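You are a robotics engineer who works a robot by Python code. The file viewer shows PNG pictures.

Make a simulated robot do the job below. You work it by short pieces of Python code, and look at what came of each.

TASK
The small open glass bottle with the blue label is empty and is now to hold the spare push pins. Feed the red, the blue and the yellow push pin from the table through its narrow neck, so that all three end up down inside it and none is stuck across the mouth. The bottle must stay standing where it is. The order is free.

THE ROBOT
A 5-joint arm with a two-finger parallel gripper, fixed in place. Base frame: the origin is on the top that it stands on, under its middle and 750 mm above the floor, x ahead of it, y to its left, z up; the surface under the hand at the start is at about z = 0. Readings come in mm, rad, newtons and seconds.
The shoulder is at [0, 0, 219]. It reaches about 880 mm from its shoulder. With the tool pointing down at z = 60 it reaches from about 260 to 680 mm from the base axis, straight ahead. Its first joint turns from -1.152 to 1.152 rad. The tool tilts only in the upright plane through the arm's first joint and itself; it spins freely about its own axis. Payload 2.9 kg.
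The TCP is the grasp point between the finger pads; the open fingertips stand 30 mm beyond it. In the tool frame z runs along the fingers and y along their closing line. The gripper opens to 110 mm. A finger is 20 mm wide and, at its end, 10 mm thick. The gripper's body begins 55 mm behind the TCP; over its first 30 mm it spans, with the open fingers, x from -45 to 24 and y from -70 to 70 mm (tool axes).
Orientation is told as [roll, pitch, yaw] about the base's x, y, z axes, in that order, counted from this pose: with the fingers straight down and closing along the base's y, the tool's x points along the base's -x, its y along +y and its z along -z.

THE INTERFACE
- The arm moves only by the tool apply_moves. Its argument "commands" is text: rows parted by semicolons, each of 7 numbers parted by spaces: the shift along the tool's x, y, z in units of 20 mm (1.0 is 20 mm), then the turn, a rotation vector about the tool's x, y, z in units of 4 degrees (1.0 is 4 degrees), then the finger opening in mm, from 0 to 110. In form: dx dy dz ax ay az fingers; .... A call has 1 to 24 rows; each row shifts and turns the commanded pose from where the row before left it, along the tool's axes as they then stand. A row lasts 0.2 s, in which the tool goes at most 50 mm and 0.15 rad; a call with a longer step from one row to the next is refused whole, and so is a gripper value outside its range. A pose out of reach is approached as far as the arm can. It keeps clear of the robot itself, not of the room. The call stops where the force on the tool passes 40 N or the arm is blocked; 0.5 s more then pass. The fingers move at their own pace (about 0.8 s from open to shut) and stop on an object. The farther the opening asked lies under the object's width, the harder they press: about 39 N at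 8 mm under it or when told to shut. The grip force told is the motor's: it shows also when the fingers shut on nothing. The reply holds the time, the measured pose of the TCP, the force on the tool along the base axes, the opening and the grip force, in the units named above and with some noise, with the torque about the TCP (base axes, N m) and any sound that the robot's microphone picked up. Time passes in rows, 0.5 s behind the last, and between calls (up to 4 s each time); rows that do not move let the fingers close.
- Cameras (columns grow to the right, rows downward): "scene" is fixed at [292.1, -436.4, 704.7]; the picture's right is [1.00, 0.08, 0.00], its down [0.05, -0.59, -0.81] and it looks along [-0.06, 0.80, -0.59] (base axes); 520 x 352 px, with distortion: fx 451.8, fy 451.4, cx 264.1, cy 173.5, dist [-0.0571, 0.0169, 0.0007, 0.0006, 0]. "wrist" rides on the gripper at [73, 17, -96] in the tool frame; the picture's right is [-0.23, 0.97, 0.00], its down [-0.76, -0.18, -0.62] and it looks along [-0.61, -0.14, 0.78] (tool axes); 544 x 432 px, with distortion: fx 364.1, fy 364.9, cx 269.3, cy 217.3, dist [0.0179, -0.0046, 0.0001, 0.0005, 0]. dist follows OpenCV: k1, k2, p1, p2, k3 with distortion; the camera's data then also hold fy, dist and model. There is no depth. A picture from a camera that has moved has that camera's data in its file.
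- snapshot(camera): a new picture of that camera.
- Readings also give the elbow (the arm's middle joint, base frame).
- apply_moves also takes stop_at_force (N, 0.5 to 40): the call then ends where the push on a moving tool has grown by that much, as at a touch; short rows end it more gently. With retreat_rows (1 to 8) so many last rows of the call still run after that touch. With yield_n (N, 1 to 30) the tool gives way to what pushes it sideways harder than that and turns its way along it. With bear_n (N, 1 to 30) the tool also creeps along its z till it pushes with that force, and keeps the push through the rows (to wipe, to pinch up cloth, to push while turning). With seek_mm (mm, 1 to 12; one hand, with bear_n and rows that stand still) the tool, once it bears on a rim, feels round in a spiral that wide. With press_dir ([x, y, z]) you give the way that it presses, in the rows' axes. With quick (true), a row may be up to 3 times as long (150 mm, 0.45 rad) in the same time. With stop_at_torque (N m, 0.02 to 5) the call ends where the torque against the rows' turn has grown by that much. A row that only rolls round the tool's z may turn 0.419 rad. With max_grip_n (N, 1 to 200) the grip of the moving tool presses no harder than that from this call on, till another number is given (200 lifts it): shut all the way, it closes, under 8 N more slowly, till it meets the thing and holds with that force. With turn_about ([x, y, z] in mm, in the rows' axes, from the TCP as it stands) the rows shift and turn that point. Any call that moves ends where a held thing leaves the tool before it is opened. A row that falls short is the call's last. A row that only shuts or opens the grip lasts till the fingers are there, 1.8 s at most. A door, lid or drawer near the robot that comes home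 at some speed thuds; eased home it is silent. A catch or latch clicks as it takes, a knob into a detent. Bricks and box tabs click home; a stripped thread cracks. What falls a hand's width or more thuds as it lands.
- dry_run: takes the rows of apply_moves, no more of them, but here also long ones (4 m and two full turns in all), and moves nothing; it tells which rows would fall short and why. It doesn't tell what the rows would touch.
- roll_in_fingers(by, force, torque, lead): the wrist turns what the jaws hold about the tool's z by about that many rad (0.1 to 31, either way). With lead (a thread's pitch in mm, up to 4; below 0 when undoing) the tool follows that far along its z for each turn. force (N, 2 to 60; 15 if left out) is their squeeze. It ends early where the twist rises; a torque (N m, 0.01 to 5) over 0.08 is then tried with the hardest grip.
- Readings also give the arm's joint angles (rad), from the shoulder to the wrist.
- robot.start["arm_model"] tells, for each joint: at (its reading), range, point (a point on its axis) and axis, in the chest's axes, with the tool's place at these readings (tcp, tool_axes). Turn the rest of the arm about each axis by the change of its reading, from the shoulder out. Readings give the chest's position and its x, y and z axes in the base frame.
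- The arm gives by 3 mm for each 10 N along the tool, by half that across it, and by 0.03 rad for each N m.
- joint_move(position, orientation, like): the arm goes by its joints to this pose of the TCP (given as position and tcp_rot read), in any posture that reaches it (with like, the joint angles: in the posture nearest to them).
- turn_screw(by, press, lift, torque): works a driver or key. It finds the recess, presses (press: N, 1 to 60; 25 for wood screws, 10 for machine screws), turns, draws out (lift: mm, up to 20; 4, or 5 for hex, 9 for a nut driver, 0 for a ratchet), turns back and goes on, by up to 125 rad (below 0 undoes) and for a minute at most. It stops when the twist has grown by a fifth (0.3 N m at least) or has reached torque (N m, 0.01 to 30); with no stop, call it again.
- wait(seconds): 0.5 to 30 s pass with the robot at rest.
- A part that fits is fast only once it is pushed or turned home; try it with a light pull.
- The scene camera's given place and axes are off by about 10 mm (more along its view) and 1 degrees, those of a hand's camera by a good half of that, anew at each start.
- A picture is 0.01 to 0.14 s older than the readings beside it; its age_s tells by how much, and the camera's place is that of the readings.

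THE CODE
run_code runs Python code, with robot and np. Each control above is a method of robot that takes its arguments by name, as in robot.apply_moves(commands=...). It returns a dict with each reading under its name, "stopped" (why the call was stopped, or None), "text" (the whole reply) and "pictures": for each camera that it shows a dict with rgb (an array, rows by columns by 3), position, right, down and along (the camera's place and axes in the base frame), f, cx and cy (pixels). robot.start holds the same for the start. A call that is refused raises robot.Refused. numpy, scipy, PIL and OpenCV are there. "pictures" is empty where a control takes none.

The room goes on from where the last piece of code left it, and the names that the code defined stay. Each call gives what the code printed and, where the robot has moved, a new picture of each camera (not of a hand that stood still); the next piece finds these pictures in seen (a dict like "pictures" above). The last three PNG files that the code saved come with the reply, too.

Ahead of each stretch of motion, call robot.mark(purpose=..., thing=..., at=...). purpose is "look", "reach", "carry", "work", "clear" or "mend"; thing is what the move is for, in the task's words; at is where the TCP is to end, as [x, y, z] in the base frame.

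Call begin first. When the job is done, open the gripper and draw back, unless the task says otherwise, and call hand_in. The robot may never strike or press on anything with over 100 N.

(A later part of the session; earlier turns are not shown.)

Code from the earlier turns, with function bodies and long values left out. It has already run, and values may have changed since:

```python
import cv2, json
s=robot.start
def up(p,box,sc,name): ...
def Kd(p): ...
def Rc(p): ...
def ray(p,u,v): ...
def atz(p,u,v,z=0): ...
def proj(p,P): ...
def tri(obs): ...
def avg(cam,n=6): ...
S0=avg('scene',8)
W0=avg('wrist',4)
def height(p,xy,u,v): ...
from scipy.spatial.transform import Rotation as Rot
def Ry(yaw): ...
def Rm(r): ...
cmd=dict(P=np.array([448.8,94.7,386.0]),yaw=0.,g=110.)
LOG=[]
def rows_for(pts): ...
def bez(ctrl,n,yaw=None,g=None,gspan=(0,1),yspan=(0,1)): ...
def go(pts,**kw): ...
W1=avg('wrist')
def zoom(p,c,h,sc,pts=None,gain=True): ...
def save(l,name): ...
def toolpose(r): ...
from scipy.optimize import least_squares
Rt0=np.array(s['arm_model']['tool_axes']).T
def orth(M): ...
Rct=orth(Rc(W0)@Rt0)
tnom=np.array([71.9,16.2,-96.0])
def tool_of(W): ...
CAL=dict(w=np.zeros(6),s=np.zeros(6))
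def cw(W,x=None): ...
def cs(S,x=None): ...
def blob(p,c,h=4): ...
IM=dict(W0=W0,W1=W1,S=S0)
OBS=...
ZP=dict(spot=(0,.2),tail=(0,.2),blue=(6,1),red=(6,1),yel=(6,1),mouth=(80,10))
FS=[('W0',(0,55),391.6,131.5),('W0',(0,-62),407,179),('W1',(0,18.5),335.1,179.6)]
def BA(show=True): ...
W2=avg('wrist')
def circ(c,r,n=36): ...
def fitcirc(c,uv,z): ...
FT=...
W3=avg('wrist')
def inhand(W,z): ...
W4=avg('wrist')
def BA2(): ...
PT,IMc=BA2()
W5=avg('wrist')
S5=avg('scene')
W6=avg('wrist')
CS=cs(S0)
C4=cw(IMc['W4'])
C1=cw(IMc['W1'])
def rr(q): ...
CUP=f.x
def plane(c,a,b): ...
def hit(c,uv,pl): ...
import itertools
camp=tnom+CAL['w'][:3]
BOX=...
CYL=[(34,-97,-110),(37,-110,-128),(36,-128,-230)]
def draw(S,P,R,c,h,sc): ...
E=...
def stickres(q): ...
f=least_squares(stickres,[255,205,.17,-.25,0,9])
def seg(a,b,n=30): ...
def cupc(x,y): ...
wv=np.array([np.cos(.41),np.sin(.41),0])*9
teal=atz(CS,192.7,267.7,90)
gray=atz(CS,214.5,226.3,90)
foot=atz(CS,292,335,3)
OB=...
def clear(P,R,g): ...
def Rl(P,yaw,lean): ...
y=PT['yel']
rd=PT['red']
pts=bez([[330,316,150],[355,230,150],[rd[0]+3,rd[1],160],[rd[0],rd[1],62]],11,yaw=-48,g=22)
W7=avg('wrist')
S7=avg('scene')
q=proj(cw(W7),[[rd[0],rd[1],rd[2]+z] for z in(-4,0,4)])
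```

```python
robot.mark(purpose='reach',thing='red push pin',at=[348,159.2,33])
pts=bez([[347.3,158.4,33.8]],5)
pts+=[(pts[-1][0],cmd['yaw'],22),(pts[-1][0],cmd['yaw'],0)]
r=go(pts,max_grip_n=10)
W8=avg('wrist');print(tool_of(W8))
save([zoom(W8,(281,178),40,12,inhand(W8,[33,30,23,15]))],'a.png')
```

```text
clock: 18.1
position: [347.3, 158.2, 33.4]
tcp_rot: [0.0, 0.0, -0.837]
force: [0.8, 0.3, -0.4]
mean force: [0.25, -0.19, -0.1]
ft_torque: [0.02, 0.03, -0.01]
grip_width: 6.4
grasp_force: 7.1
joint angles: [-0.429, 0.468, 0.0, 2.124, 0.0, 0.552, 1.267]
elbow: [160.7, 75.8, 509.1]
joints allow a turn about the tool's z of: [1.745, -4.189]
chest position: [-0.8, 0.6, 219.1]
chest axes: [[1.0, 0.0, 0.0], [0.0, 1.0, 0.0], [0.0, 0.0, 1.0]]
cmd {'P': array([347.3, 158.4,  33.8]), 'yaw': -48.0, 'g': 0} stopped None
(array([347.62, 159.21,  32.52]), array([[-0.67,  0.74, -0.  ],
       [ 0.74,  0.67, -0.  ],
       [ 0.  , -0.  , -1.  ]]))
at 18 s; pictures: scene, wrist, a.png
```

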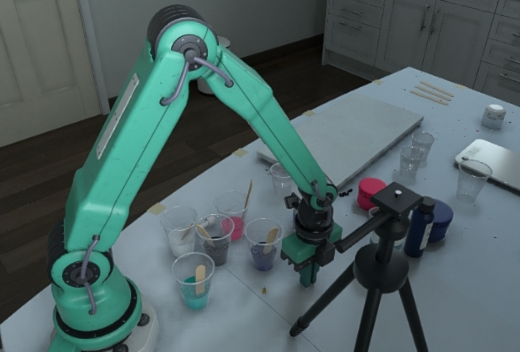

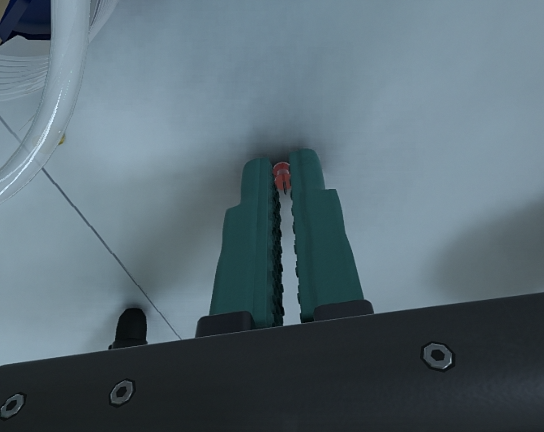

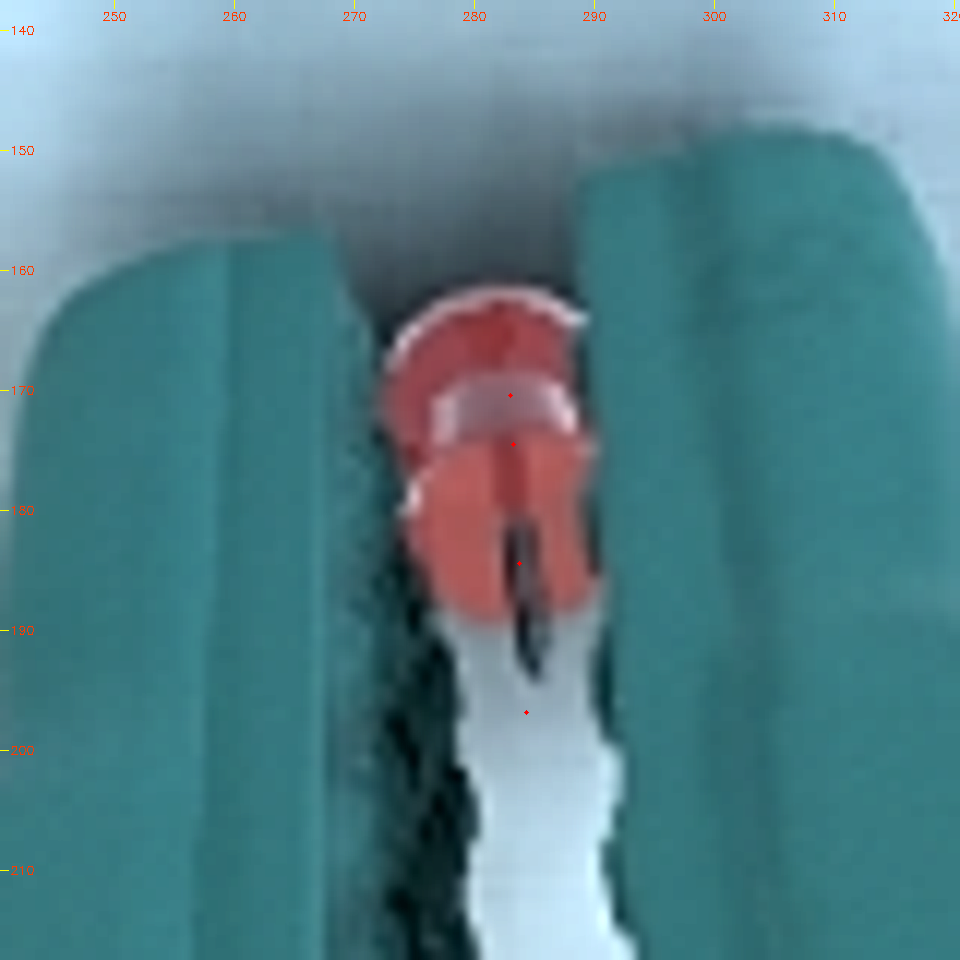

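```python
pts=bez([[349,158,165],[356,225,150],[329.5,315.6,160],[329.5,315.6,114]],13,yaw=-50)
def pathclear(pts,g=None):
    prev=(cmd['P'],cmd['yaw'],cmd['g']);out=[]
    for p in pts:
        for t in(.33,.67,1): out.append(clear(prev[0]+(p[0]-prev[0])*t,Ry(prev[1]+(p[1]-prev[1])*t),g or p[2]))
        prev=p
    return {k:min(o[k] for o in out) for k in out[0]}
c=pathclear(pts,8);print(c);assert c['stick']>18 and c['bottle']>8
robot.mark(purpose='carry',thing='red push pin',at=[330,316,114])
r=go(pts)
W9=avg('wrist');S9=avg('scene');print(tool_of(W9))
save([zoom(W9,(281,168),40,12,np.r_[inhand(W9,[33,23]),proj(cw(W9),circ(PT['mouth'],7.5,18))]),zoom(S9,(301,203),20,24)],'a.png')
```

```text
{'stick': 21.0, 'cup': 27.7, 'teal': 108.3, 'gray': 98.0, 'pink': 48.8, 'bottle': 9.0, 'tripod': 74.2, 'jar': 57.4}
clock: 20.5
position: [337.5, 282.2, 143.8]
tcp_rot: [0.002, -0.002, -0.862]
force: [-0.1, 0.8, -0.7]
ft_torque: [-0.01, 0.02, 0.01]
grip_width: 0.3
grasp_force: 19.4
joint angles: [-0.696, 0.37, 0.0, 1.847, 0.0, 0.925, 1.559]
elbow: [115.7, 95.8, 527.4]
joints allow a turn about the tool's z of: [1.396, -4.538]
chest position: [-0.8, 0.6, 219.1]
chest axes: [[1.0, 0.0, 0.0], [0.0, 1.0, 0.0], [0.0, 0.0, 1.0]]
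stopped in row 10: the held thing left the tool; the commanded pose is now the measured one
cmd {'P': array([329.5, 315.6, 114. ]), 'yaw': -50.0, 'g': 0.0} stopped stopped in row 10: the held thing left the tool; the commanded pose is now the measured one
(array([337.41, 281.61, 142.94]), array([[-0.65,  0.76, -0.  ],
       [ 0.76,  0.65,  0.  ],
       [ 0.  ,  0.  , -1.  ]]))
at 20 s; pictures: scene, wrist, a.png
```

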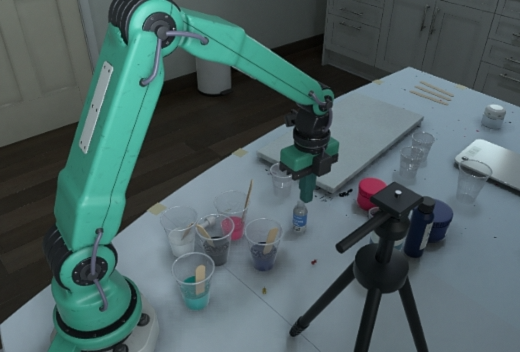

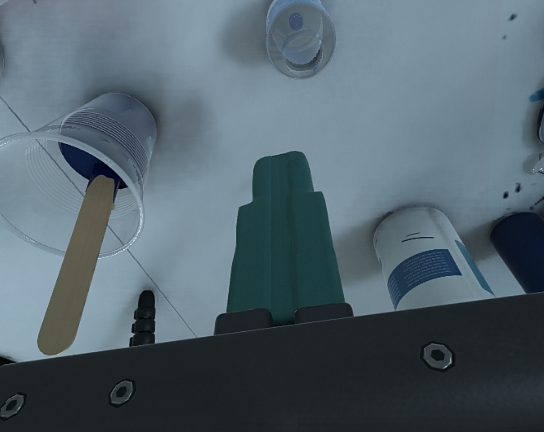

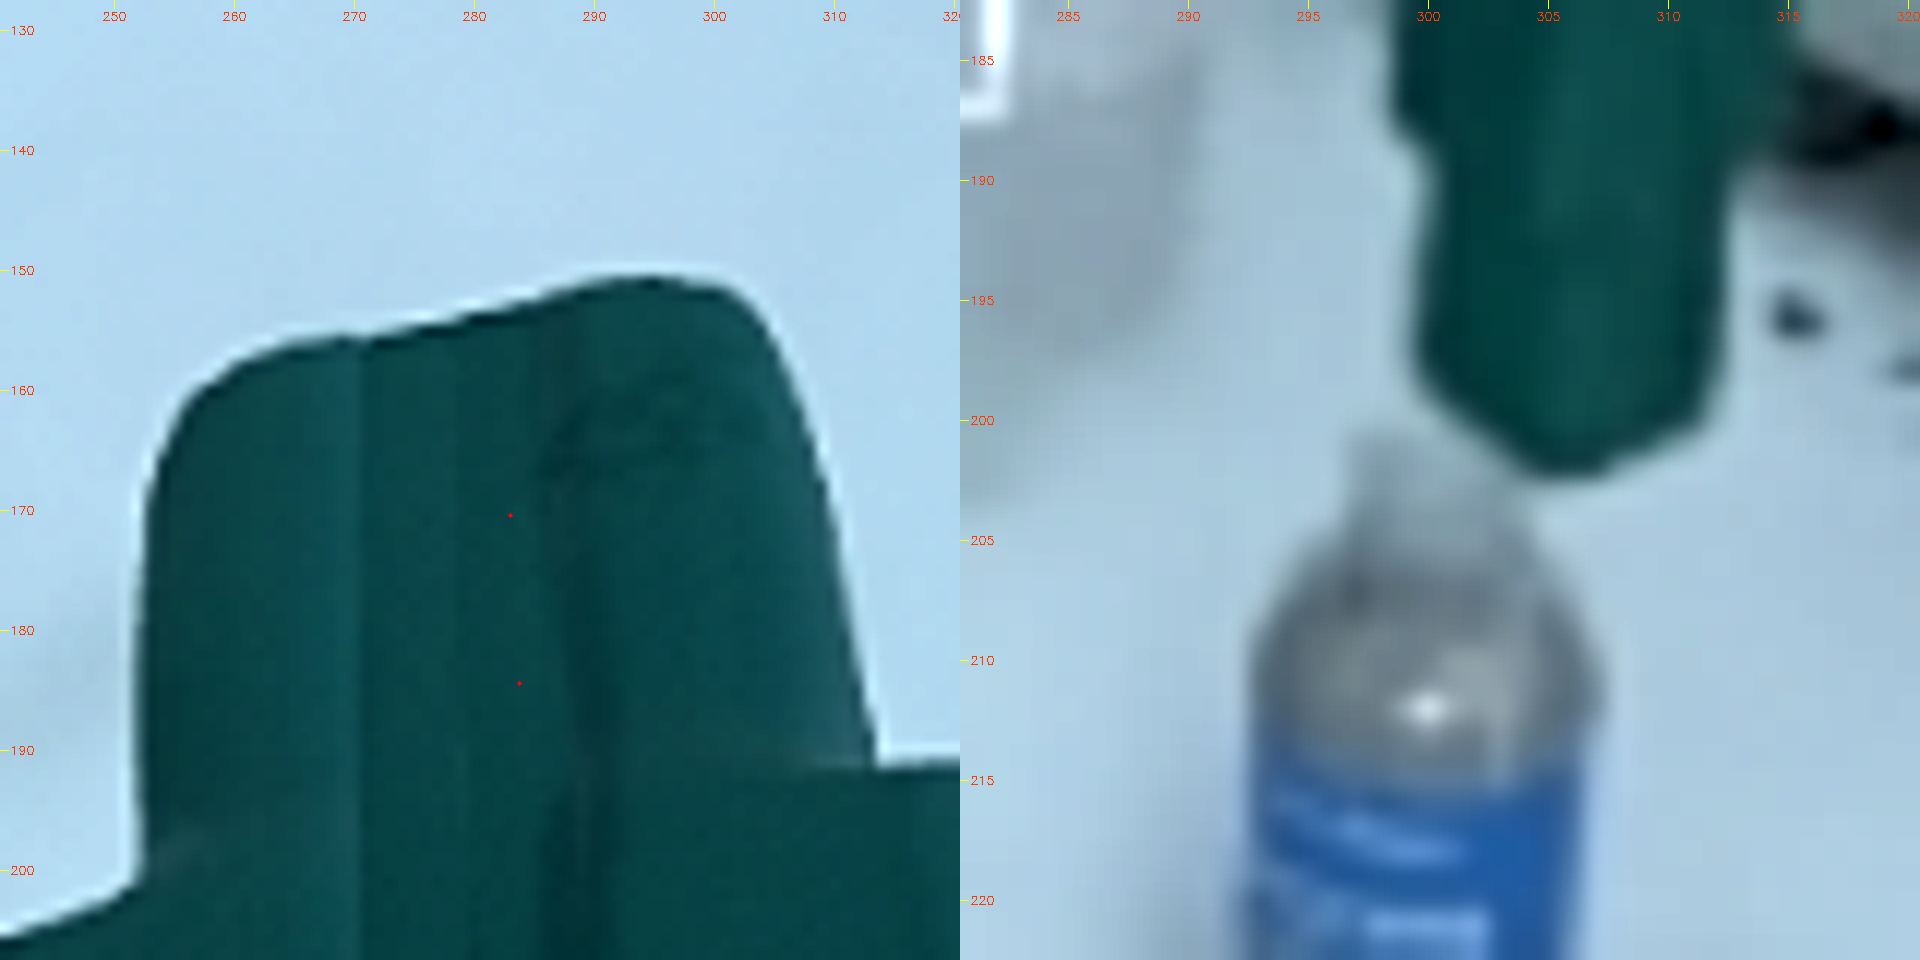

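```python
cmd.update(P=np.array([337.45,281.9,143.4]),yaw=np.degrees(-0.862),g=0.)
S9=avg('scene',16)
save([zoom(S9,(313,262),10,40),zoom(W9,(300,40),40,10)],'a.png')
print(atz(CS,313.5,262,3))
print(proj(cw(W9),atz(CS,313.5,262,3)))
print('stick top',tri([(cw(W9),50,355),(CS,274.5,227.2)]))
```

```text
[360.89 212.8    3.  ]
[262.6  177.81]
stick top (array([278.98, 160.66, 142.16]), [0.03, 0.03])
at 20 s; pictures: a.png
```

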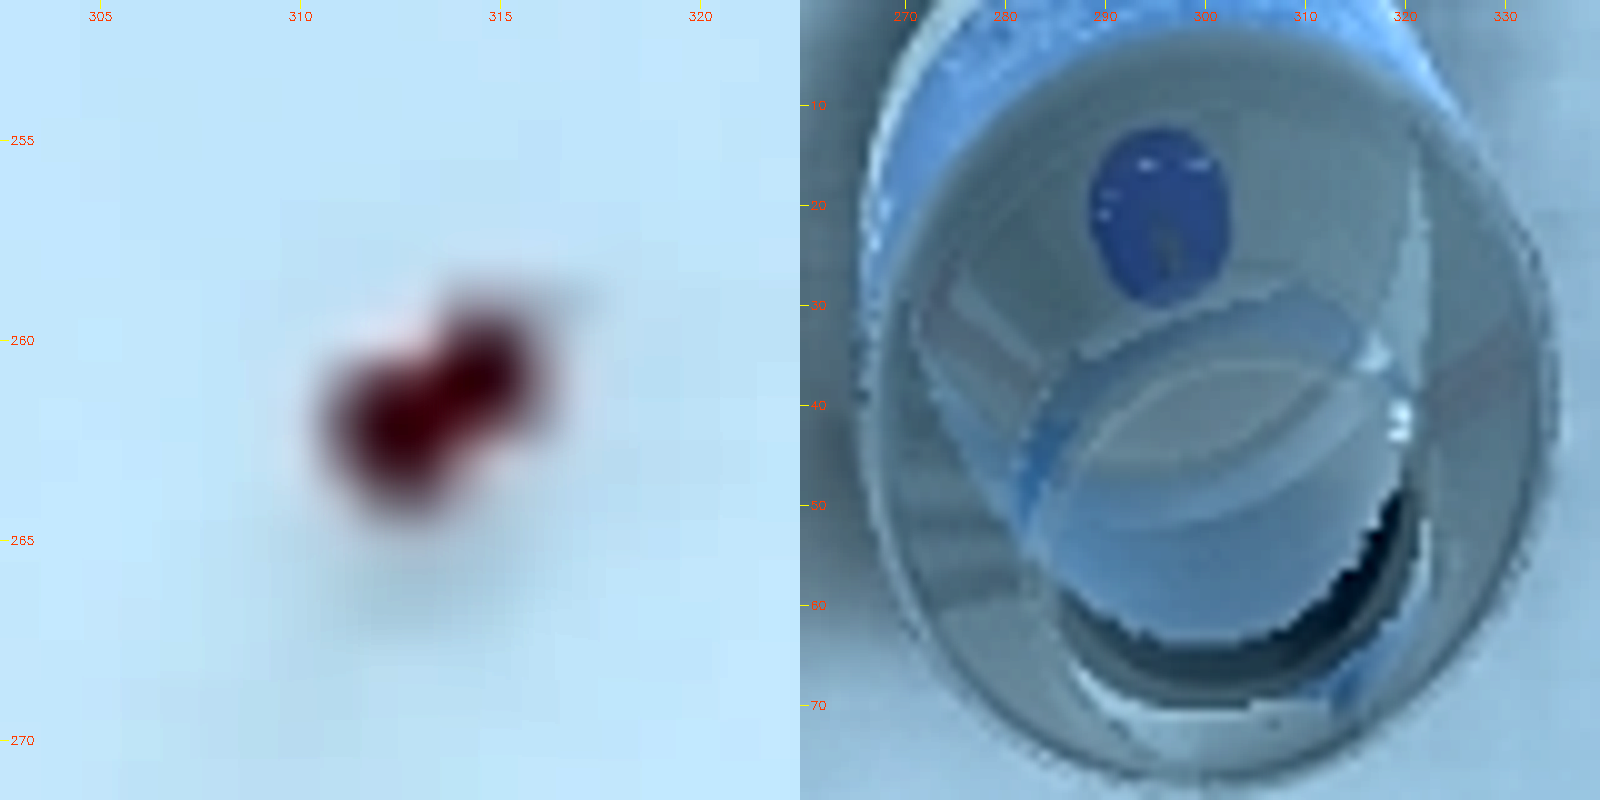

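```python
a_,b_,c_=atz(CS,312.3,262.3,2.5),atz(CS,314.7,260.8,2.3),atz(CS,317,258.9,2)
print(a_,b_,c_,np.degrees(np.arctan2(*(b_-a_)[1::-1])),np.degrees(np.arctan2(*(c_-a_)[1::-1])))
OB['stick']=np.vstack([OB['stick']]+[seg(np.array([255.8,203,0])+k*wv,np.array([279.5,160.5,143])+k*wv,50) for k in(-1,-.5,0,.5,1)])
cmd['lean']=0.
def Rp(p): return Rl(p[0],p[1],p[3] if len(p)>3 else 0)
def cur(): return (cmd['P'].copy(),cmd['yaw'],cmd['g'],cmd['lean'])
def rows_for(pts):
    P=cmd['P'].copy();R=Rp(cur());out=[]
    for p in pts:
        R2=Rp(p);d=R.T@(np.array(p[0])-P)/20;a=np.degrees(Rot.from_matrix(R.T@R2).as_rotvec())/4
        out.append(' '.join('%.4f'%x for x in [*d,*a])+' %.1f'%p[2]);P=np.array(p[0],float);R=R2
    return '; '.join(out)
def go(pts,**kw):
    r=robot.apply_moves(commands=rows_for(pts),**kw);p=pts[-1]
    cmd.update(P=np.array(p[0],float),yaw=p[1],g=p[2],lean=p[3] if len(p)>3 else 0.)
    LOG.append((dict(cmd),r)); print('\n'.join(l for l in r['text'].split('\n') if not l.startswith(('chest','elbow')))); print('cmd',cmd,'stopped',r['stopped'])
    return r
def pathclear(pts,g=None,start=None):
    prev=start or cur();out=[]
    for p in pts:
        p=(*p,0.)[:4]
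        for t in(.33,.67,1):
            q=[prev[i]+(np.array(p[i])-prev[i])*t for i in range(4)];out.append(clear(q[0],Rp(q),g or p[2]))
        prev=p
    return {k:min(o[k] for o in out) for k in out[0]}
pts=bez([[352,235,150],[363,215,130],[363,215,60]],16,yaw=-133,g=24,gspan=(0,.5))
print(pathclear(pts+[(np.array([363,215,30.]),-133,24)]))
test=[pts[7],pts[-1],(np.array([363,215,30.]),-133,24),(np.array([363,240,150.]),-60,0)]
for t in(-45,-50,-55,-57,-60):
    R=Rl([330,316],43.8,t);P=np.array([330,316,77])-R@[-10,0,30];test.append((P,43.8,0,t));print(t,P,R[:,2],clear(P,R,22))
print(robot.dry_run(commands=rows_for(test))['text'])
```

```text
[358.44 212.24   2.5 ] [363.5  217.03   2.3 ] [368.44 223.06   2.  ] 43.394262933277155 47.274901154031056
{'stick': 39.4, 'cup': 18.0, 'teal': 165.9, 'gray': 103.5, 'pink': 81.2, 'bottle': 29.8, 'tripod': 136.5, 'jar': 25.3}
-45 [340.22 325.78 105.28] [-0.51 -0.49 -0.71] {'stick': 120.9, 'cup': 77.7, 'teal': 236.2, 'gray': 145.3, 'pink': 87.9, 'bottle': 1.7, 'tripod': 259.0, 'jar': 77.7}
-50 [341.96 327.44 103.94] [-0.55 -0.53 -0.64] {'stick': 122.3, 'cup': 79.1, 'teal': 237.5, 'gray': 146.6, 'pink': 89.1, 'bottle': 1.6, 'tripod': 260.2, 'jar': 77.4}
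-55 [343.61 329.02 102.4 ] [-0.59 -0.57 -0.57] {'stick': 123.8, 'cup': 80.5, 'teal': 238.9, 'gray': 148.0, 'pink': 90.4, 'bottle': 1.6, 'tripod': 261.5, 'jar': 77.4}
-57 [344.24 329.63 101.73] [-0.61 -0.58 -0.54] {'stick': 124.4, 'cup': 81.1, 'teal': 239.5, 'gray': 148.6, 'pink': 91.0, 'bottle': 1.6, 'tripod': 262.0, 'jar': 77.4}
-60 [345.16 330.51 100.66] [-0.63 -0.6  -0.5 ] {'stick': 125.4, 'cup': 82.0, 'teal': 240.4, 'gray': 149.5, 'pink': 91.8, 'bottle': 1.6, 'tripod': 262.8, 'jar': 77.4}
would fall short: row 5 (row 5: the arm can't take that pose from this posture; short by 84.0 mm and 1.71 rad; no clear posture reaches the last pose from here; it does with the tool turned by [0.175, -0.192, 0.0] rad about the base axes)
at 20 s; pictures: scene, wrist
```

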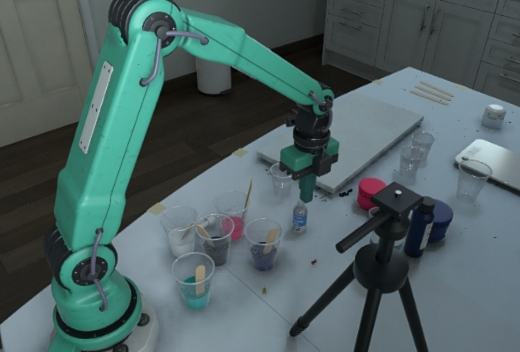

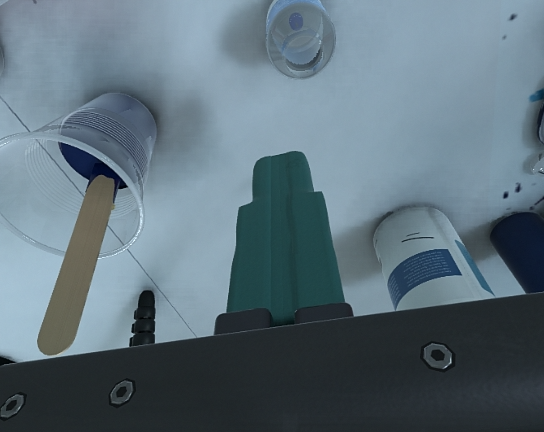

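```python
AZ=np.degrees(np.arctan2(316,330))
test=[pts[7],pts[-1],(np.array([363,215,30.]),-133,24),(np.array([363,240,150.]),-60,0),(np.array([335,320.8,150.]),AZ,0)]
ts=(-10,-20,-30,-40,-45,-48,-50,-52,-54,-56,-58,-60)
for t in ts:
    R=Rl([330,316],AZ,t);P=np.array([330,316,77])-R@[-10,0,30];test.append((P,AZ,0,t))
print(dict(zip(range(6,30),ts)));print(robot.dry_run(commands=rows_for(test))['text'])
def ik(P,lean):
    t=np.radians(-lean);r_=np.hypot(P[0],P[1])+201*np.sin(t);z=P[2]+201*np.cos(t)-219
    L1=np.hypot(120.7,319.2);L2=np.hypot(337.8,48.7);D=np.hypot(r_,z)
    if D>L1+L2: return None
    a=np.arctan2(r_,z);A=np.arccos((L1**2+D**2-L2**2)/2/L1/D);B=np.arccos((L2**2+D**2-L1**2)/2/L2/D)
    j2=a-A-(np.arctan2(120.7,319.2)-.27611);s_=a+B-(np.arctan2(337.8,48.7)-.27611-1.23674)
    return np.array([j2,s_-j2,np.pi+t-s_])
for p in test[5:]: print(p[3],ik(p[0],p[3]).round(3).tolist(),ik(p[0]+[0,0,15],p[3]).round(3).tolist())
```

```text
{6: -10, 7: -20, 8: -30, 9: -40, 10: -45, 11: -48, 12: -50, 13: -52, 14: -54, 15: -56, 16: -58, 17: -60}
every row is in reach
-10 [0.549, 1.69, 1.078] [0.525, 1.678, 1.113]
-20 [0.661, 1.523, 1.306] [0.639, 1.512, 1.34]
-30 [0.784, 1.35, 1.531] [0.763, 1.34, 1.562]
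-40 [0.917, 1.17, 1.753] [0.896, 1.162, 1.782]
-45 [0.986, 1.076, 1.865] [0.965, 1.07, 1.892]
-48 [1.03, 1.018, 1.932] [1.008, 1.013, 1.958]
-50 [1.059, 0.979, 1.977] [1.037, 0.975, 2.003]
-52 [1.089, 0.939, 2.022] [1.066, 0.936, 2.047]
-54 [1.119, 0.898, 2.067] [1.096, 0.896, 2.092]
-56 [1.15, 0.856, 2.113] [1.127, 0.856, 2.137]
-58 [1.181, 0.814, 2.159] [1.158, 0.814, 2.182]
-60 [1.213, 0.769, 2.206] [1.189, 0.772, 2.228]
at 20 s; pictures: scene, wrist
```

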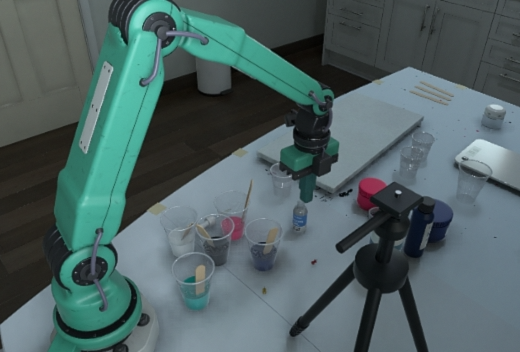

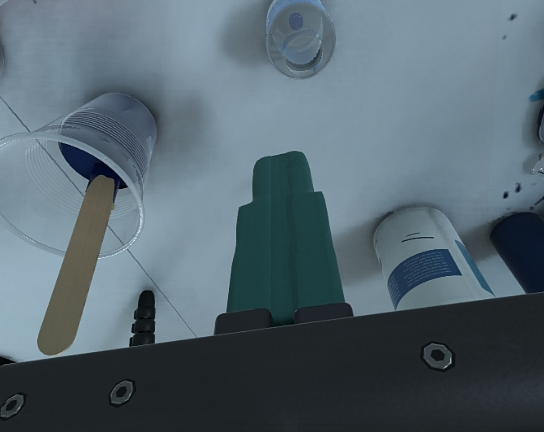

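```python
robot.mark(purpose='mend',thing='red push pin',at=[363,215,60])
r=go(pts)
W10=avg('wrist');S10=avg('scene')
print(tool_of(W10)); q=proj(cw(W10),[a_,b_,c_]);print(q)
save([zoom(W10,q[1],25,18,q),zoom(S10,(305,245),45,10)],'a.png')
```

```text
clock: 24.1
position: [362.8, 214.7, 60.6]
tcp_rot: [0.002, -0.001, -2.321]
force: [-0.6, 0.4, 0.5]
ft_torque: [-0.02, 0.04, 0.01]
grip_width: 23.9
grasp_force: 0.1
joint angles: [-0.534, 0.483, 0.0, 1.972, 0.0, 0.686, 2.857]
joints allow a turn about the tool's z of: [0.0, -5.76]
cmd {'P': array([363., 215.,  60.]), 'yaw': np.float64(-133.0), 'g': 24.0, 'lean': 0.0} stopped None
(array([362.82, 213.55,  61.36]), array([[ 0.68,  0.73,  0.  ],
       [ 0.73, -0.68,  0.  ],
       [ 0.  , -0.  , -1.  ]]))
[[278.49 149.11]
 [276.15 135.17]
 [271.18 119.11]]
at 24 s; pictures: scene, wrist, a.png
```

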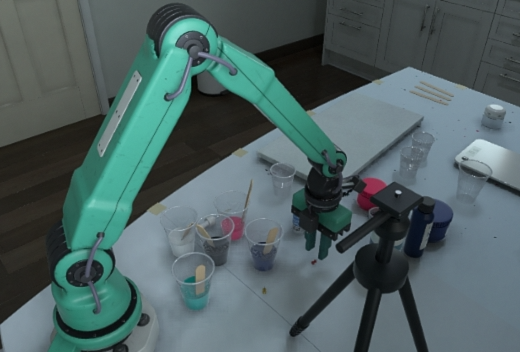

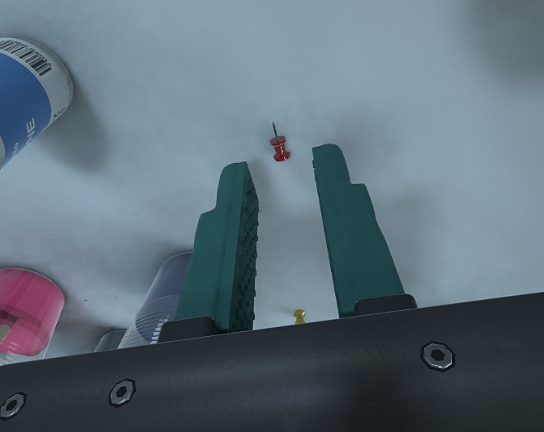

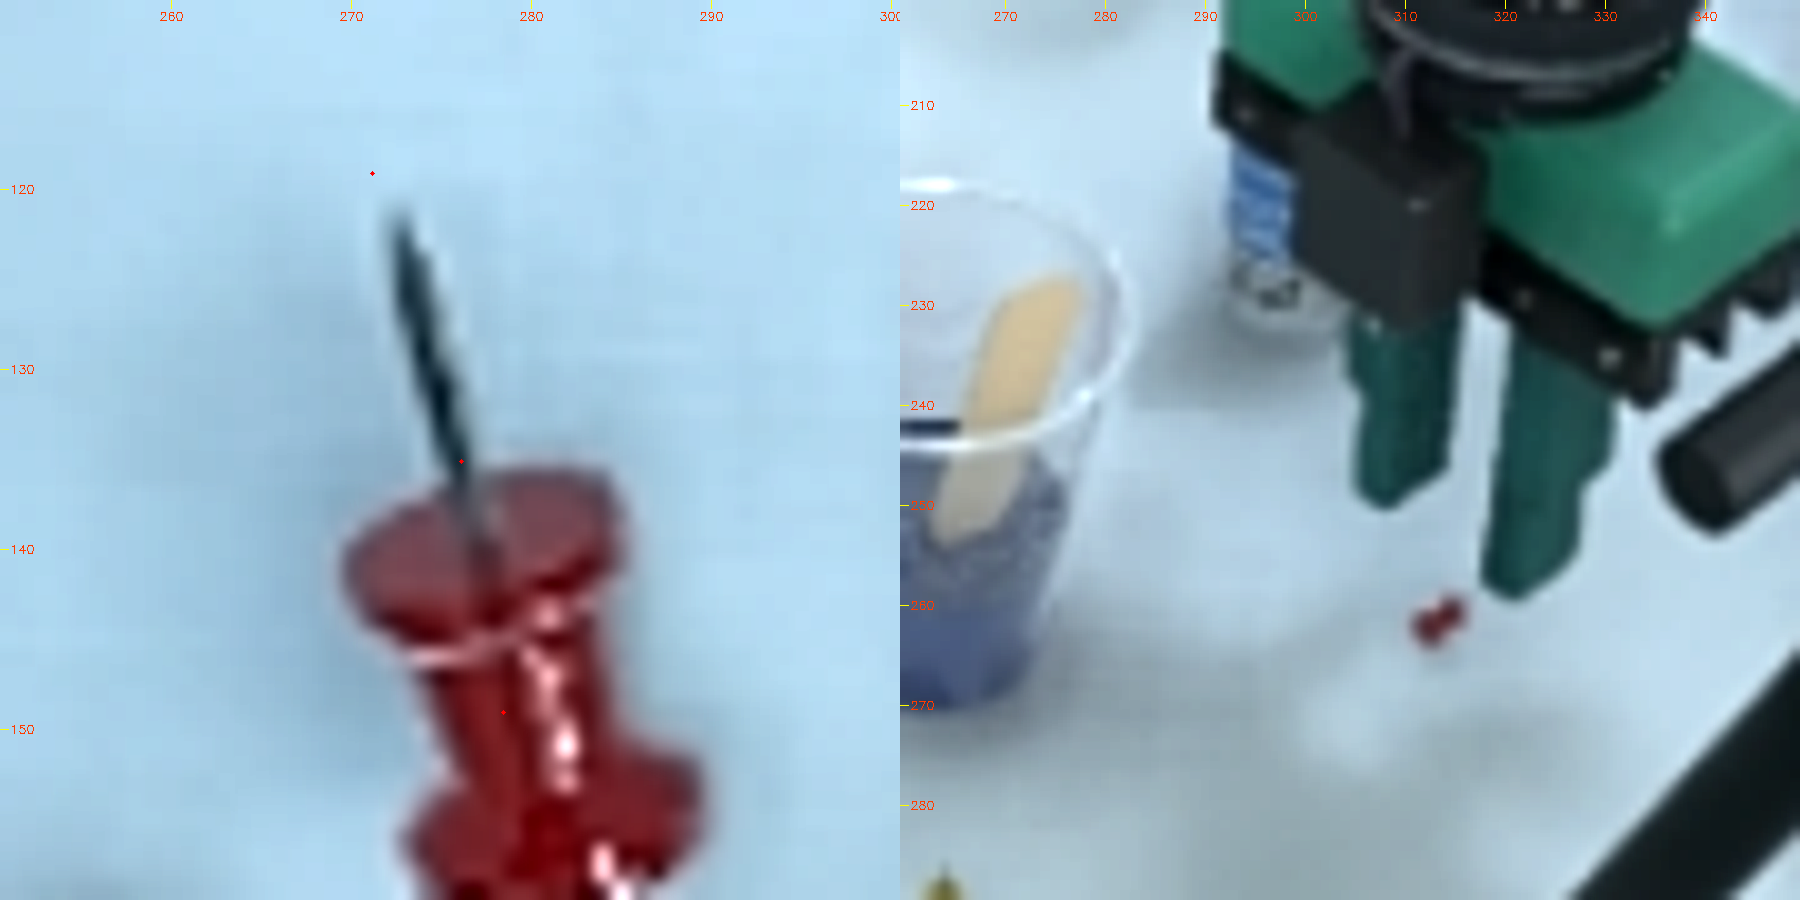

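```python
am=s['arm_model']
def fk(j):
    T=np.eye(4)
    for i in range(7):
        ax=np.array(am['axis'][i]);
        if not ax.any(): continue
        Rj=Rot.from_rotvec(ax/np.linalg.norm(ax)*(j[i]-am['at'][i])).as_matrix();p=np.array(am['point'][i]);M=np.eye(4);M[:3,:3]=Rj;M[:3,3]=p-Rj@p;T=T@M
    return T[:3,:3]@am['tcp']+T[:3,3]+[0,0,219],T[:3,:3]@Rt0
def fuse(W,r,show=False):
    P1,R1=tool_of(W);P2,R2=toolpose(r);P3,R3=fk(r['joint angles'])
    P=(P1+P2+P3)/3;R=orth(R1+R2+R3)
    if show: print(P,P1-P,P2-P,P3-P,[np.degrees(Rot.from_matrix(X@R.T).as_rotvec()) for X in(R1,R2,R3)])
    q=dict(W);q['position']=P+R@tnom;q['right'],q['down'],q['along']=Rct@R.T;return q
WF={}
for i,W in enumerate([W1,W2,W3,W4,W5,W6,W7,W8,W9,W10]): WF['W%d'%(i+1)]=fuse(W,LOG[i][1],True)
save([zoom(W10,(279,143),25,16),zoom(W10,(299,317),10,40)],'a.png')
def redc(p,c,h):
    x0,y0=int(c[0])-h,int(c[1])-h;a=p['rgb'][y0:y0+2*h+1,x0:x0+2*h+1,2].astype(float);w=np.median(a)-a;w=np.clip(w-.25*w.max(),0,.5*w.max());yy,xx=np.mgrid[:2*h+1,:2*h+1];return x0+(w*xx).sum()/w.sum(),y0+(w*yy).sum()/w.sum()
print(redc(S9,(313,262),6),redc(S0,(307,281),6),redc(S0,(330,231),6),redc(S0,(264,290),6),redc(W10,(279,148),16))
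```

```text
[381.74 306.26 169.4 ] [-0.01 -0.14  0.17] [ 0.46 -0.06  0.  ] [-0.45  0.2  -0.17] [array([ 0.01, -0.01, -0.01]), array([-0.  , -0.  , -0.02]), array([-0.01,  0.01,  0.03])]
[398.71 307.32  61.76] [ 0.24 -0.14 -0.8 ] [-0.11 -0.62 -0.26] [-0.13  0.76  1.06] [array([-0.03,  0.09, -0.01]), array([ 0.02, -0.01,  0.01]), array([ 0.01, -0.08,  0.01])]
[398.12 307.89  32.95] [ 0.21 -0.27  0.4 ] [-0.12  0.51 -0.15] [-0.09 -0.24 -0.25] [array([-0.01,  0.06, -0.08]), array([ 0.05, -0.04,  0.04]), array([-0.04, -0.02,  0.04])]
[330.24 315.75 116.11] [ 0.63  0.99 -0.34] [-0.24 -0.65 -0.01] [-0.39 -0.34  0.35] [array([-0.01, -0.04, -0.03]), array([0.06, 0.01, 0.02]), array([-0.05,  0.03,  0.01])]
[329.63 315.6  107.24] [ 0.25 -0.12 -0.97] [0.17 0.3  0.66] [-0.42 -0.17  0.31] [array([ 0.04, -0.03,  0.01]), array([0.03, 0.01, 0.03]), array([-0.07,  0.02, -0.03])]
[328.95 316.55 107.38] [0.91 0.   0.96] [-0.95  0.05 -0.78] [ 0.04 -0.06 -0.18] [array([-0.11, -0.04,  0.03]), array([ 0.11,  0.01, -0.01]), array([ 0.  ,  0.03, -0.02])]
[348.38 160.44  61.3 ] [ 0.21 -0.09 -0.41] [ 0.12  0.46 -0.  ] [-0.33 -0.38  0.41] [array([-0.05, -0.01, -0.01]), array([ 0.02,  0.02, -0.02]), array([ 0.03, -0.01,  0.03])]
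[347.21 158.67  33.15] [ 0.4   0.53 -0.63] [ 0.09 -0.47  0.25] [-0.49 -0.06  0.38] [array([0.  , 0.07, 0.01]), array([ 0.03, -0.1 ,  0.03]), array([-0.03,  0.02, -0.03])]
[337.27 281.76 143.22] [ 0.15 -0.15 -0.28] [0.23 0.44 0.58] [-0.38 -0.28 -0.3 ] [array([ 0.03,  0.07, -0.  ]), array([-0.02, -0.12,  0.03]), array([-0.02,  0.05, -0.03])]
[362.92 214.33  60.99] [-0.1  -0.77  0.36] [-0.12  0.37 -0.39] [0.21 0.4  0.03] [array([ 0.05,  0.01, -0.  ]), array([-0.1 , -0.01,  0.06]), array([ 0.04, -0.  , -0.06])]
(np.float64(313.39980544747084), np.float64(261.76686121919585)) (np.float64(307.46894586894587), np.float64(281.6264957264957)) (np.float64(329.70412844036696), np.float64(231.42545871559633)) (np.float64(263.8469719350074), np.float64(290.43367799113736)) (np.float64(279.5677089455742), np.float64(148.64352885858705))
at 24 s; pictures: a.png
```

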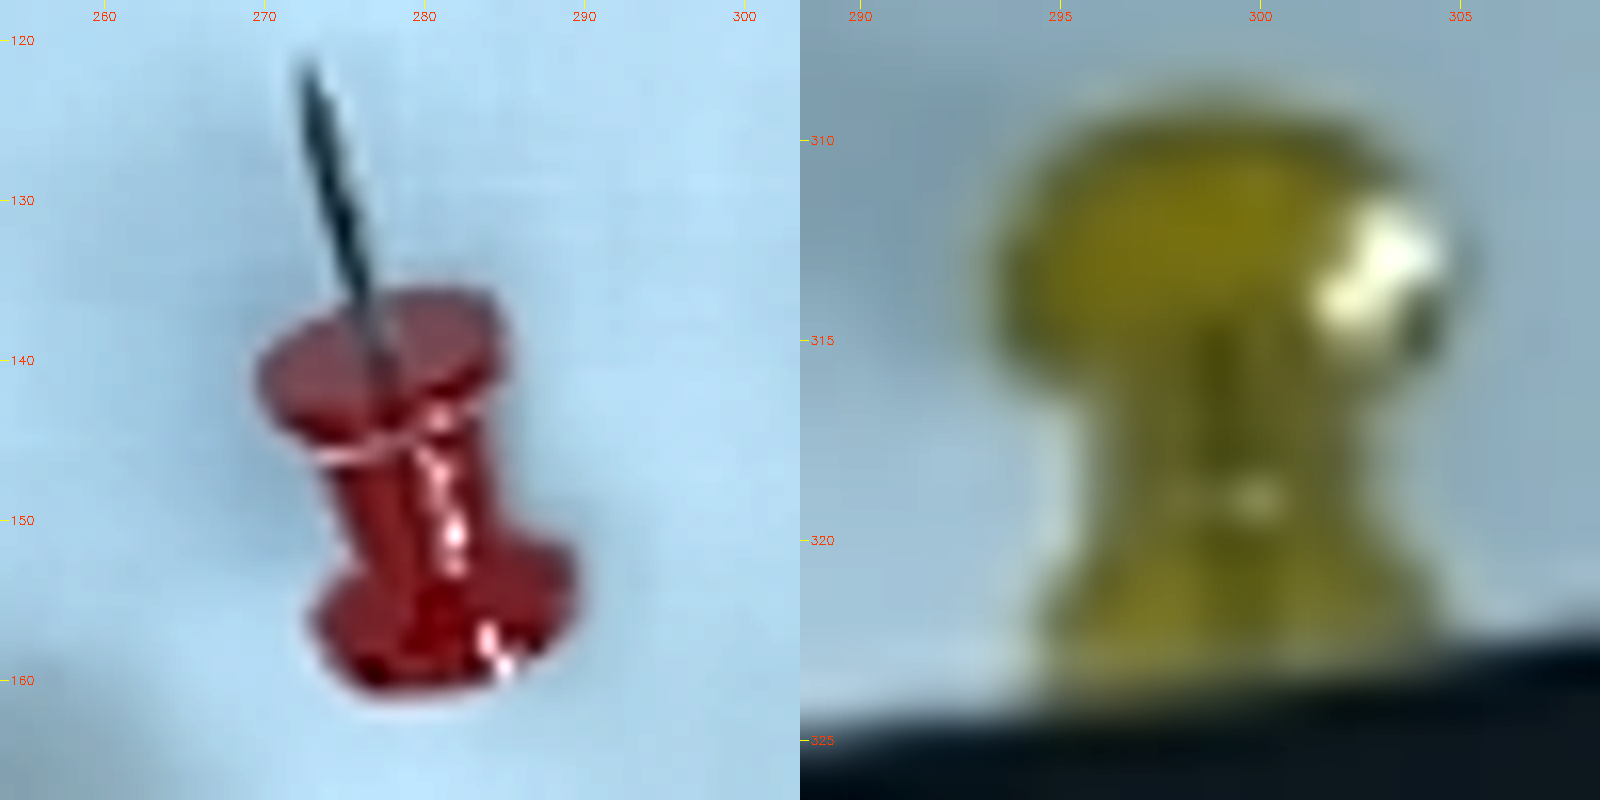

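```python
import inspect
for k in('W1','W2','W3','W4','W6','W7','W9','W10'): IM[k]=WF[k]
OBS['red']=[('W1',166.9,203.6),('S',307.47,281.63),('W2',102.8,295.6),('W7',279.3,143.1)]
OBS['yel']=[('W1',61,191.8),('S',263.85,290.43),('W10',299.2,318.0)]
OBS['lying']=[('W10',279.4,148.3),('S',313.4,261.77)];ZP['lying']=(3.85,.2)
OBS['mouth']+=[('W6',282.6,173.0),('W9',301,53)]
for k in('W6','W9'):
  for n,h in(('spot',5),('spot2',3),('spot3',4)):
    q=proj(cw(WF[k]),PT[n]);bb=blob(WF[k],q,h);bb=blob(WF[k],bb,h);print(k,n,np.array(bb)-q);OBS[n].append((k,*bb))
def BA3(show=False):
    names=list(OBS); ws=[k for k in IM if k[0]=='W']; n0=15+6*len(ws)
    x0=np.r_[CAL['w'],CAL['s'],9.5,30,0,np.zeros(6*len(ws)),np.concatenate([atz(IM[OBS[n][0][0]],*OBS[n][0][1:3],ZP[n][0]) for n in names])]
    def pert(W,d):
        P,R=tool_of(W);R2=Rot.from_rotvec(np.radians(d[3:])).as_matrix()@R;q=dict(W);q['position']=P+d[:3]+R2@tnom
        q['right'],q['down'],q['along']=Rct@R2.T;return q
    def ims(x): return {k:(pert(v,x[15+6*ws.index(k):21+6*ws.index(k)]) if k in ws else v) for k,v in IM.items()}
    def res(x,det=False):
        I=ims(x);C={k:(cs(v,x[6:12]) if k[0]=='S' else cw(v,x[:6])) for k,v in I.items()}
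        o=[x[:3]/4,x[3:6]/.5,x[6:9]/9,x[9:12]/.8,[(x[12]-9.5)/.7,(x[13]-30)/.4,x[14]/2.0],(x[15:n0].reshape(-1,6)/[.3,.3,.3,.04,.04,.04]).ravel()]
        for i,n in enumerate(names):
            X=x[n0+3*i:n0+3+3*i]; o.append([(X[2]-x[14]-ZP[n][0])/ZP[n][1]])
            for k,u,v in OBS[n]:
                e=proj(C[k],X)-[u,v];o.append(e/(.3 if k[0]=='S' else .5))
                if det and abs(e).max()>.5: print('  ',n,k,e)
        for k,sx,sy,g,u,v in FT:
            P,R=tool_of(I[k]); o.append((proj(C[k],P+R@[sx*x[12],sy*g/2,x[13]])-[u,v])/.5)
        for k,xy,u,v in FS:
            P,R=tool_of(I[k]); o.append((proj(C['S'],P+R@[*xy,x[13]])-[u,v])/.8)
        return np.concatenate(o)
    f=least_squares(res,x0); x=f.x; sd=np.sqrt(np.diag(np.linalg.inv(f.jac.T@f.jac)));res(x,show)
    CAL['w'],CAL['s']=x[:6],x[6:12]; print('cost',f.cost,CAL,'halfwidth,tip,table',x[12:15],sd[14])
    out={n:x[n0+3*i:n0+3+3*i] for i,n in enumerate(names)}
    for i,n in enumerate(names):
        if n[:4] not in('spot','tail'):print(n,out[n],sd[n0+3*i:n0+3+3*i])
    return out,ims(x)
PT,IMc=BA3(True)
P,R=tool_of(IMc['W10']);c=cw(IMc['W10']);zz=PT['lying'][2]
print(P,[R.T@(atz(c,u,v,zz+dz)-P) for u,v,dz in[(281.2,155.6,.2),(277.5,141,-.2),(277.2,139.6,-.25),(272.6,121.3,-.6)]])
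```

```text
W6 spot [-0.12 -0.73]
W6 spot2 [-0.16 -0.64]
W6 spot3 [ 0.13 -0.07]
W9 spot [-0.49  0.59]
W9 spot2 [-0.53  0.59]
W9 spot3 [-0.41  0.46]
   spot W9 [-0.4  -0.91]
   blue W1 [ 0.26 -0.52]
   mouth W1 [-1.15  1.03]
   mouth W2 [-0.21 -1.27]
   mouth W9 [1.15 1.63]
   spot2 W9 [-0.34 -0.86]
cost 44.793476023132676 {'w': array([ 3.72, -3.85,  4.1 ,  0.21, -0.14, -0.04]), 's': array([ 1.51, -5.29, -7.81,  0.52, -0.72, -0.55])} halfwidth,tip,table [ 9.41 29.87 -1.95] 0.6154393908257094
blue [398.38 307.11   3.1 ] [0.3  0.33 0.75]
red [347.7  158.98   2.8 ] [0.29 0.44 0.65]
yel [262.98 129.51   3.32] [0.5  0.56 0.68]
mouth [329.15 315.69  74.81] [0.18 0.24 0.57]
lying [359.48 212.97   1.97] [0.38 0.39 0.64]
[363.09 214.33  60.94] [array([-7.36, -1.74, 58.76]), array([ 0.12, -1.87, 59.16]), array([ 0.8 , -1.86, 59.21]), array([ 9.67, -1.99, 59.57])]
at 24 s; pictures: none, as the robot has not moved
```

```python
tgt=cmd['P']+Ry(cmd['yaw'])@np.array([-.9,-1.8,31.8])
robot.mark(purpose='mend',thing='red push pin',at=[round(float(k),1) for k in tgt])
r=go(bez([tgt+[0,0,15],tgt],7),stop_at_force=3)
W11=fuse(avg('wrist'),r,True)
P,R=tool_of(W11)
q=proj(cw(W11),[P+R@[x,0,27] for x in(-9.4,-6.5,1,9.4)]);print(q)
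save([zoom(W11,(283,180),35,14,q)],'a.png')
```

```text
clock: 26.4
position: [360.9, 216.9, 31.1]
tcp_rot: [0.002, -0.001, -2.321]
force: [0.1, 0.1, 1.1]
ft_torque: [-0.02, 0.03, 0.0]
grip_width: 23.9
grasp_force: 0.0
joint angles: [-0.539, 0.55, 0.0, 1.984, 0.0, 0.607, 2.861]
joints allow a turn about the tool's z of: [0.0, -5.76]
stopped in row 7: the force on the tool changed by as much as was asked; the commanded pose now lies on the row's line, as far along as the tool got
cmd {'P': array([361.07, 215.57,  28.2 ]), 'yaw': np.float64(-133.0), 'g': 24.0, 'lean': 0.0} stopped stopped in row 7: the force on the tool changed by as much as was asked; the commanded pose now lies on the row's line, as far along as the tool got
[361.18 216.16  30.04] [ 0.43 -0.5  -1.09] [-0.28  0.74  1.06] [-0.16 -0.24  0.02] [array([0.01, 0.04, 0.03]), array([-0.07, -0.02,  0.02]), array([ 0.07, -0.01, -0.04])]
[[288.27 198.28]
 [286.85 192.48]
 [282.99 176.81]
 [278.36 157.98]]
at 26 s; pictures: scene, wrist, a.png
```

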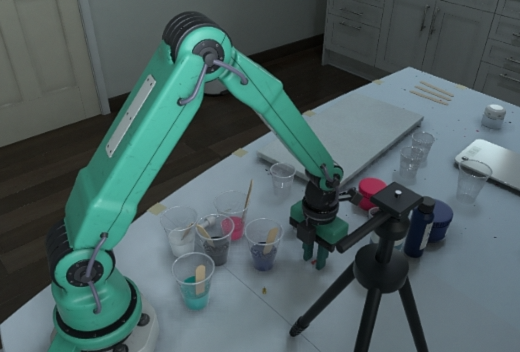

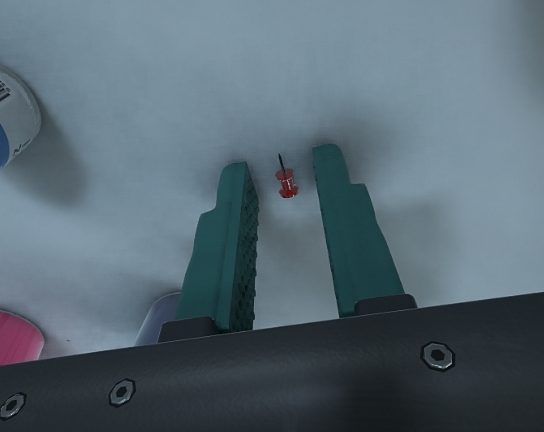

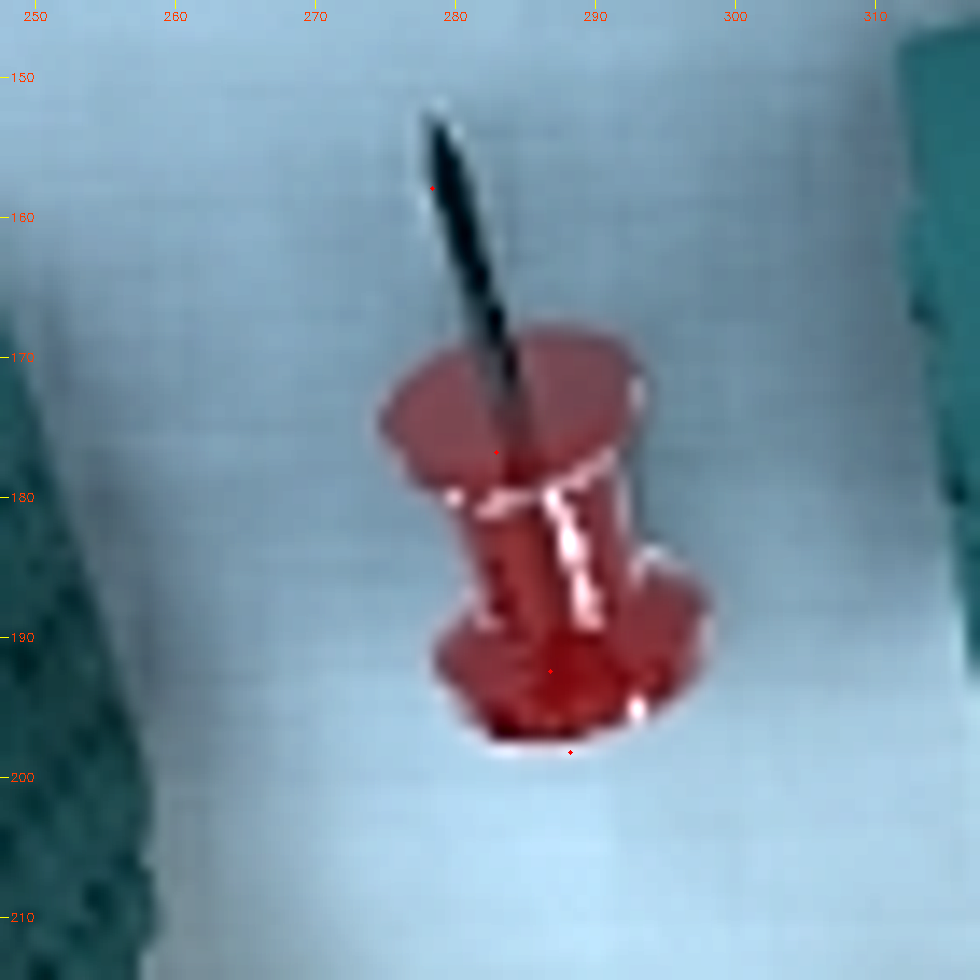

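```python
cmd['P']=np.array([361.1,215.8,29.7])
tgt=cmd['P']+Ry(cmd['yaw'])@np.array([1.2,.5,-.5])
r=go([(tgt,cmd['yaw'],24),(tgt,cmd['yaw'],0)],max_grip_n=15)
W12=fuse(avg('wrist'),r,True)
P,R=tool_of(W12)
q=proj(cw(W12),[P+R@[x,0,26.5] for x in(-9.4,-6.5,1,9.4)])
save([zoom(W12,(283,180),35,14,q)],'a.png')
```

```text
clock: 27.9
position: [362.0, 217.4, 30.4]
tcp_rot: [0.002, -0.001, -2.321]
force: [0.2, -0.5, 1.3]
ft_torque: [-0.01, 0.01, -0.02]
grip_width: 6.8
grasp_force: 25.9
joint angles: [-0.541, 0.55, 0.0, 1.979, 0.0, 0.611, 2.862]
joints allow a turn about the tool's z of: [0.0, -5.76]
cmd {'P': array([362.28, 216.34,  30.2 ]), 'yaw': np.float64(-133.0), 'g': 0, 'lean': 0.0} stopped None
[362.12 217.1   30.78] [ 0.35 -0.62  0.01] [-0.12  0.3  -0.38] [-0.24  0.32  0.37] [array([ 0.03,  0.1 , -0.01]), array([-0.1 , -0.03,  0.01]), array([ 0.07, -0.07,  0.  ])]
at 28 s; pictures: scene, wrist, a.png
```

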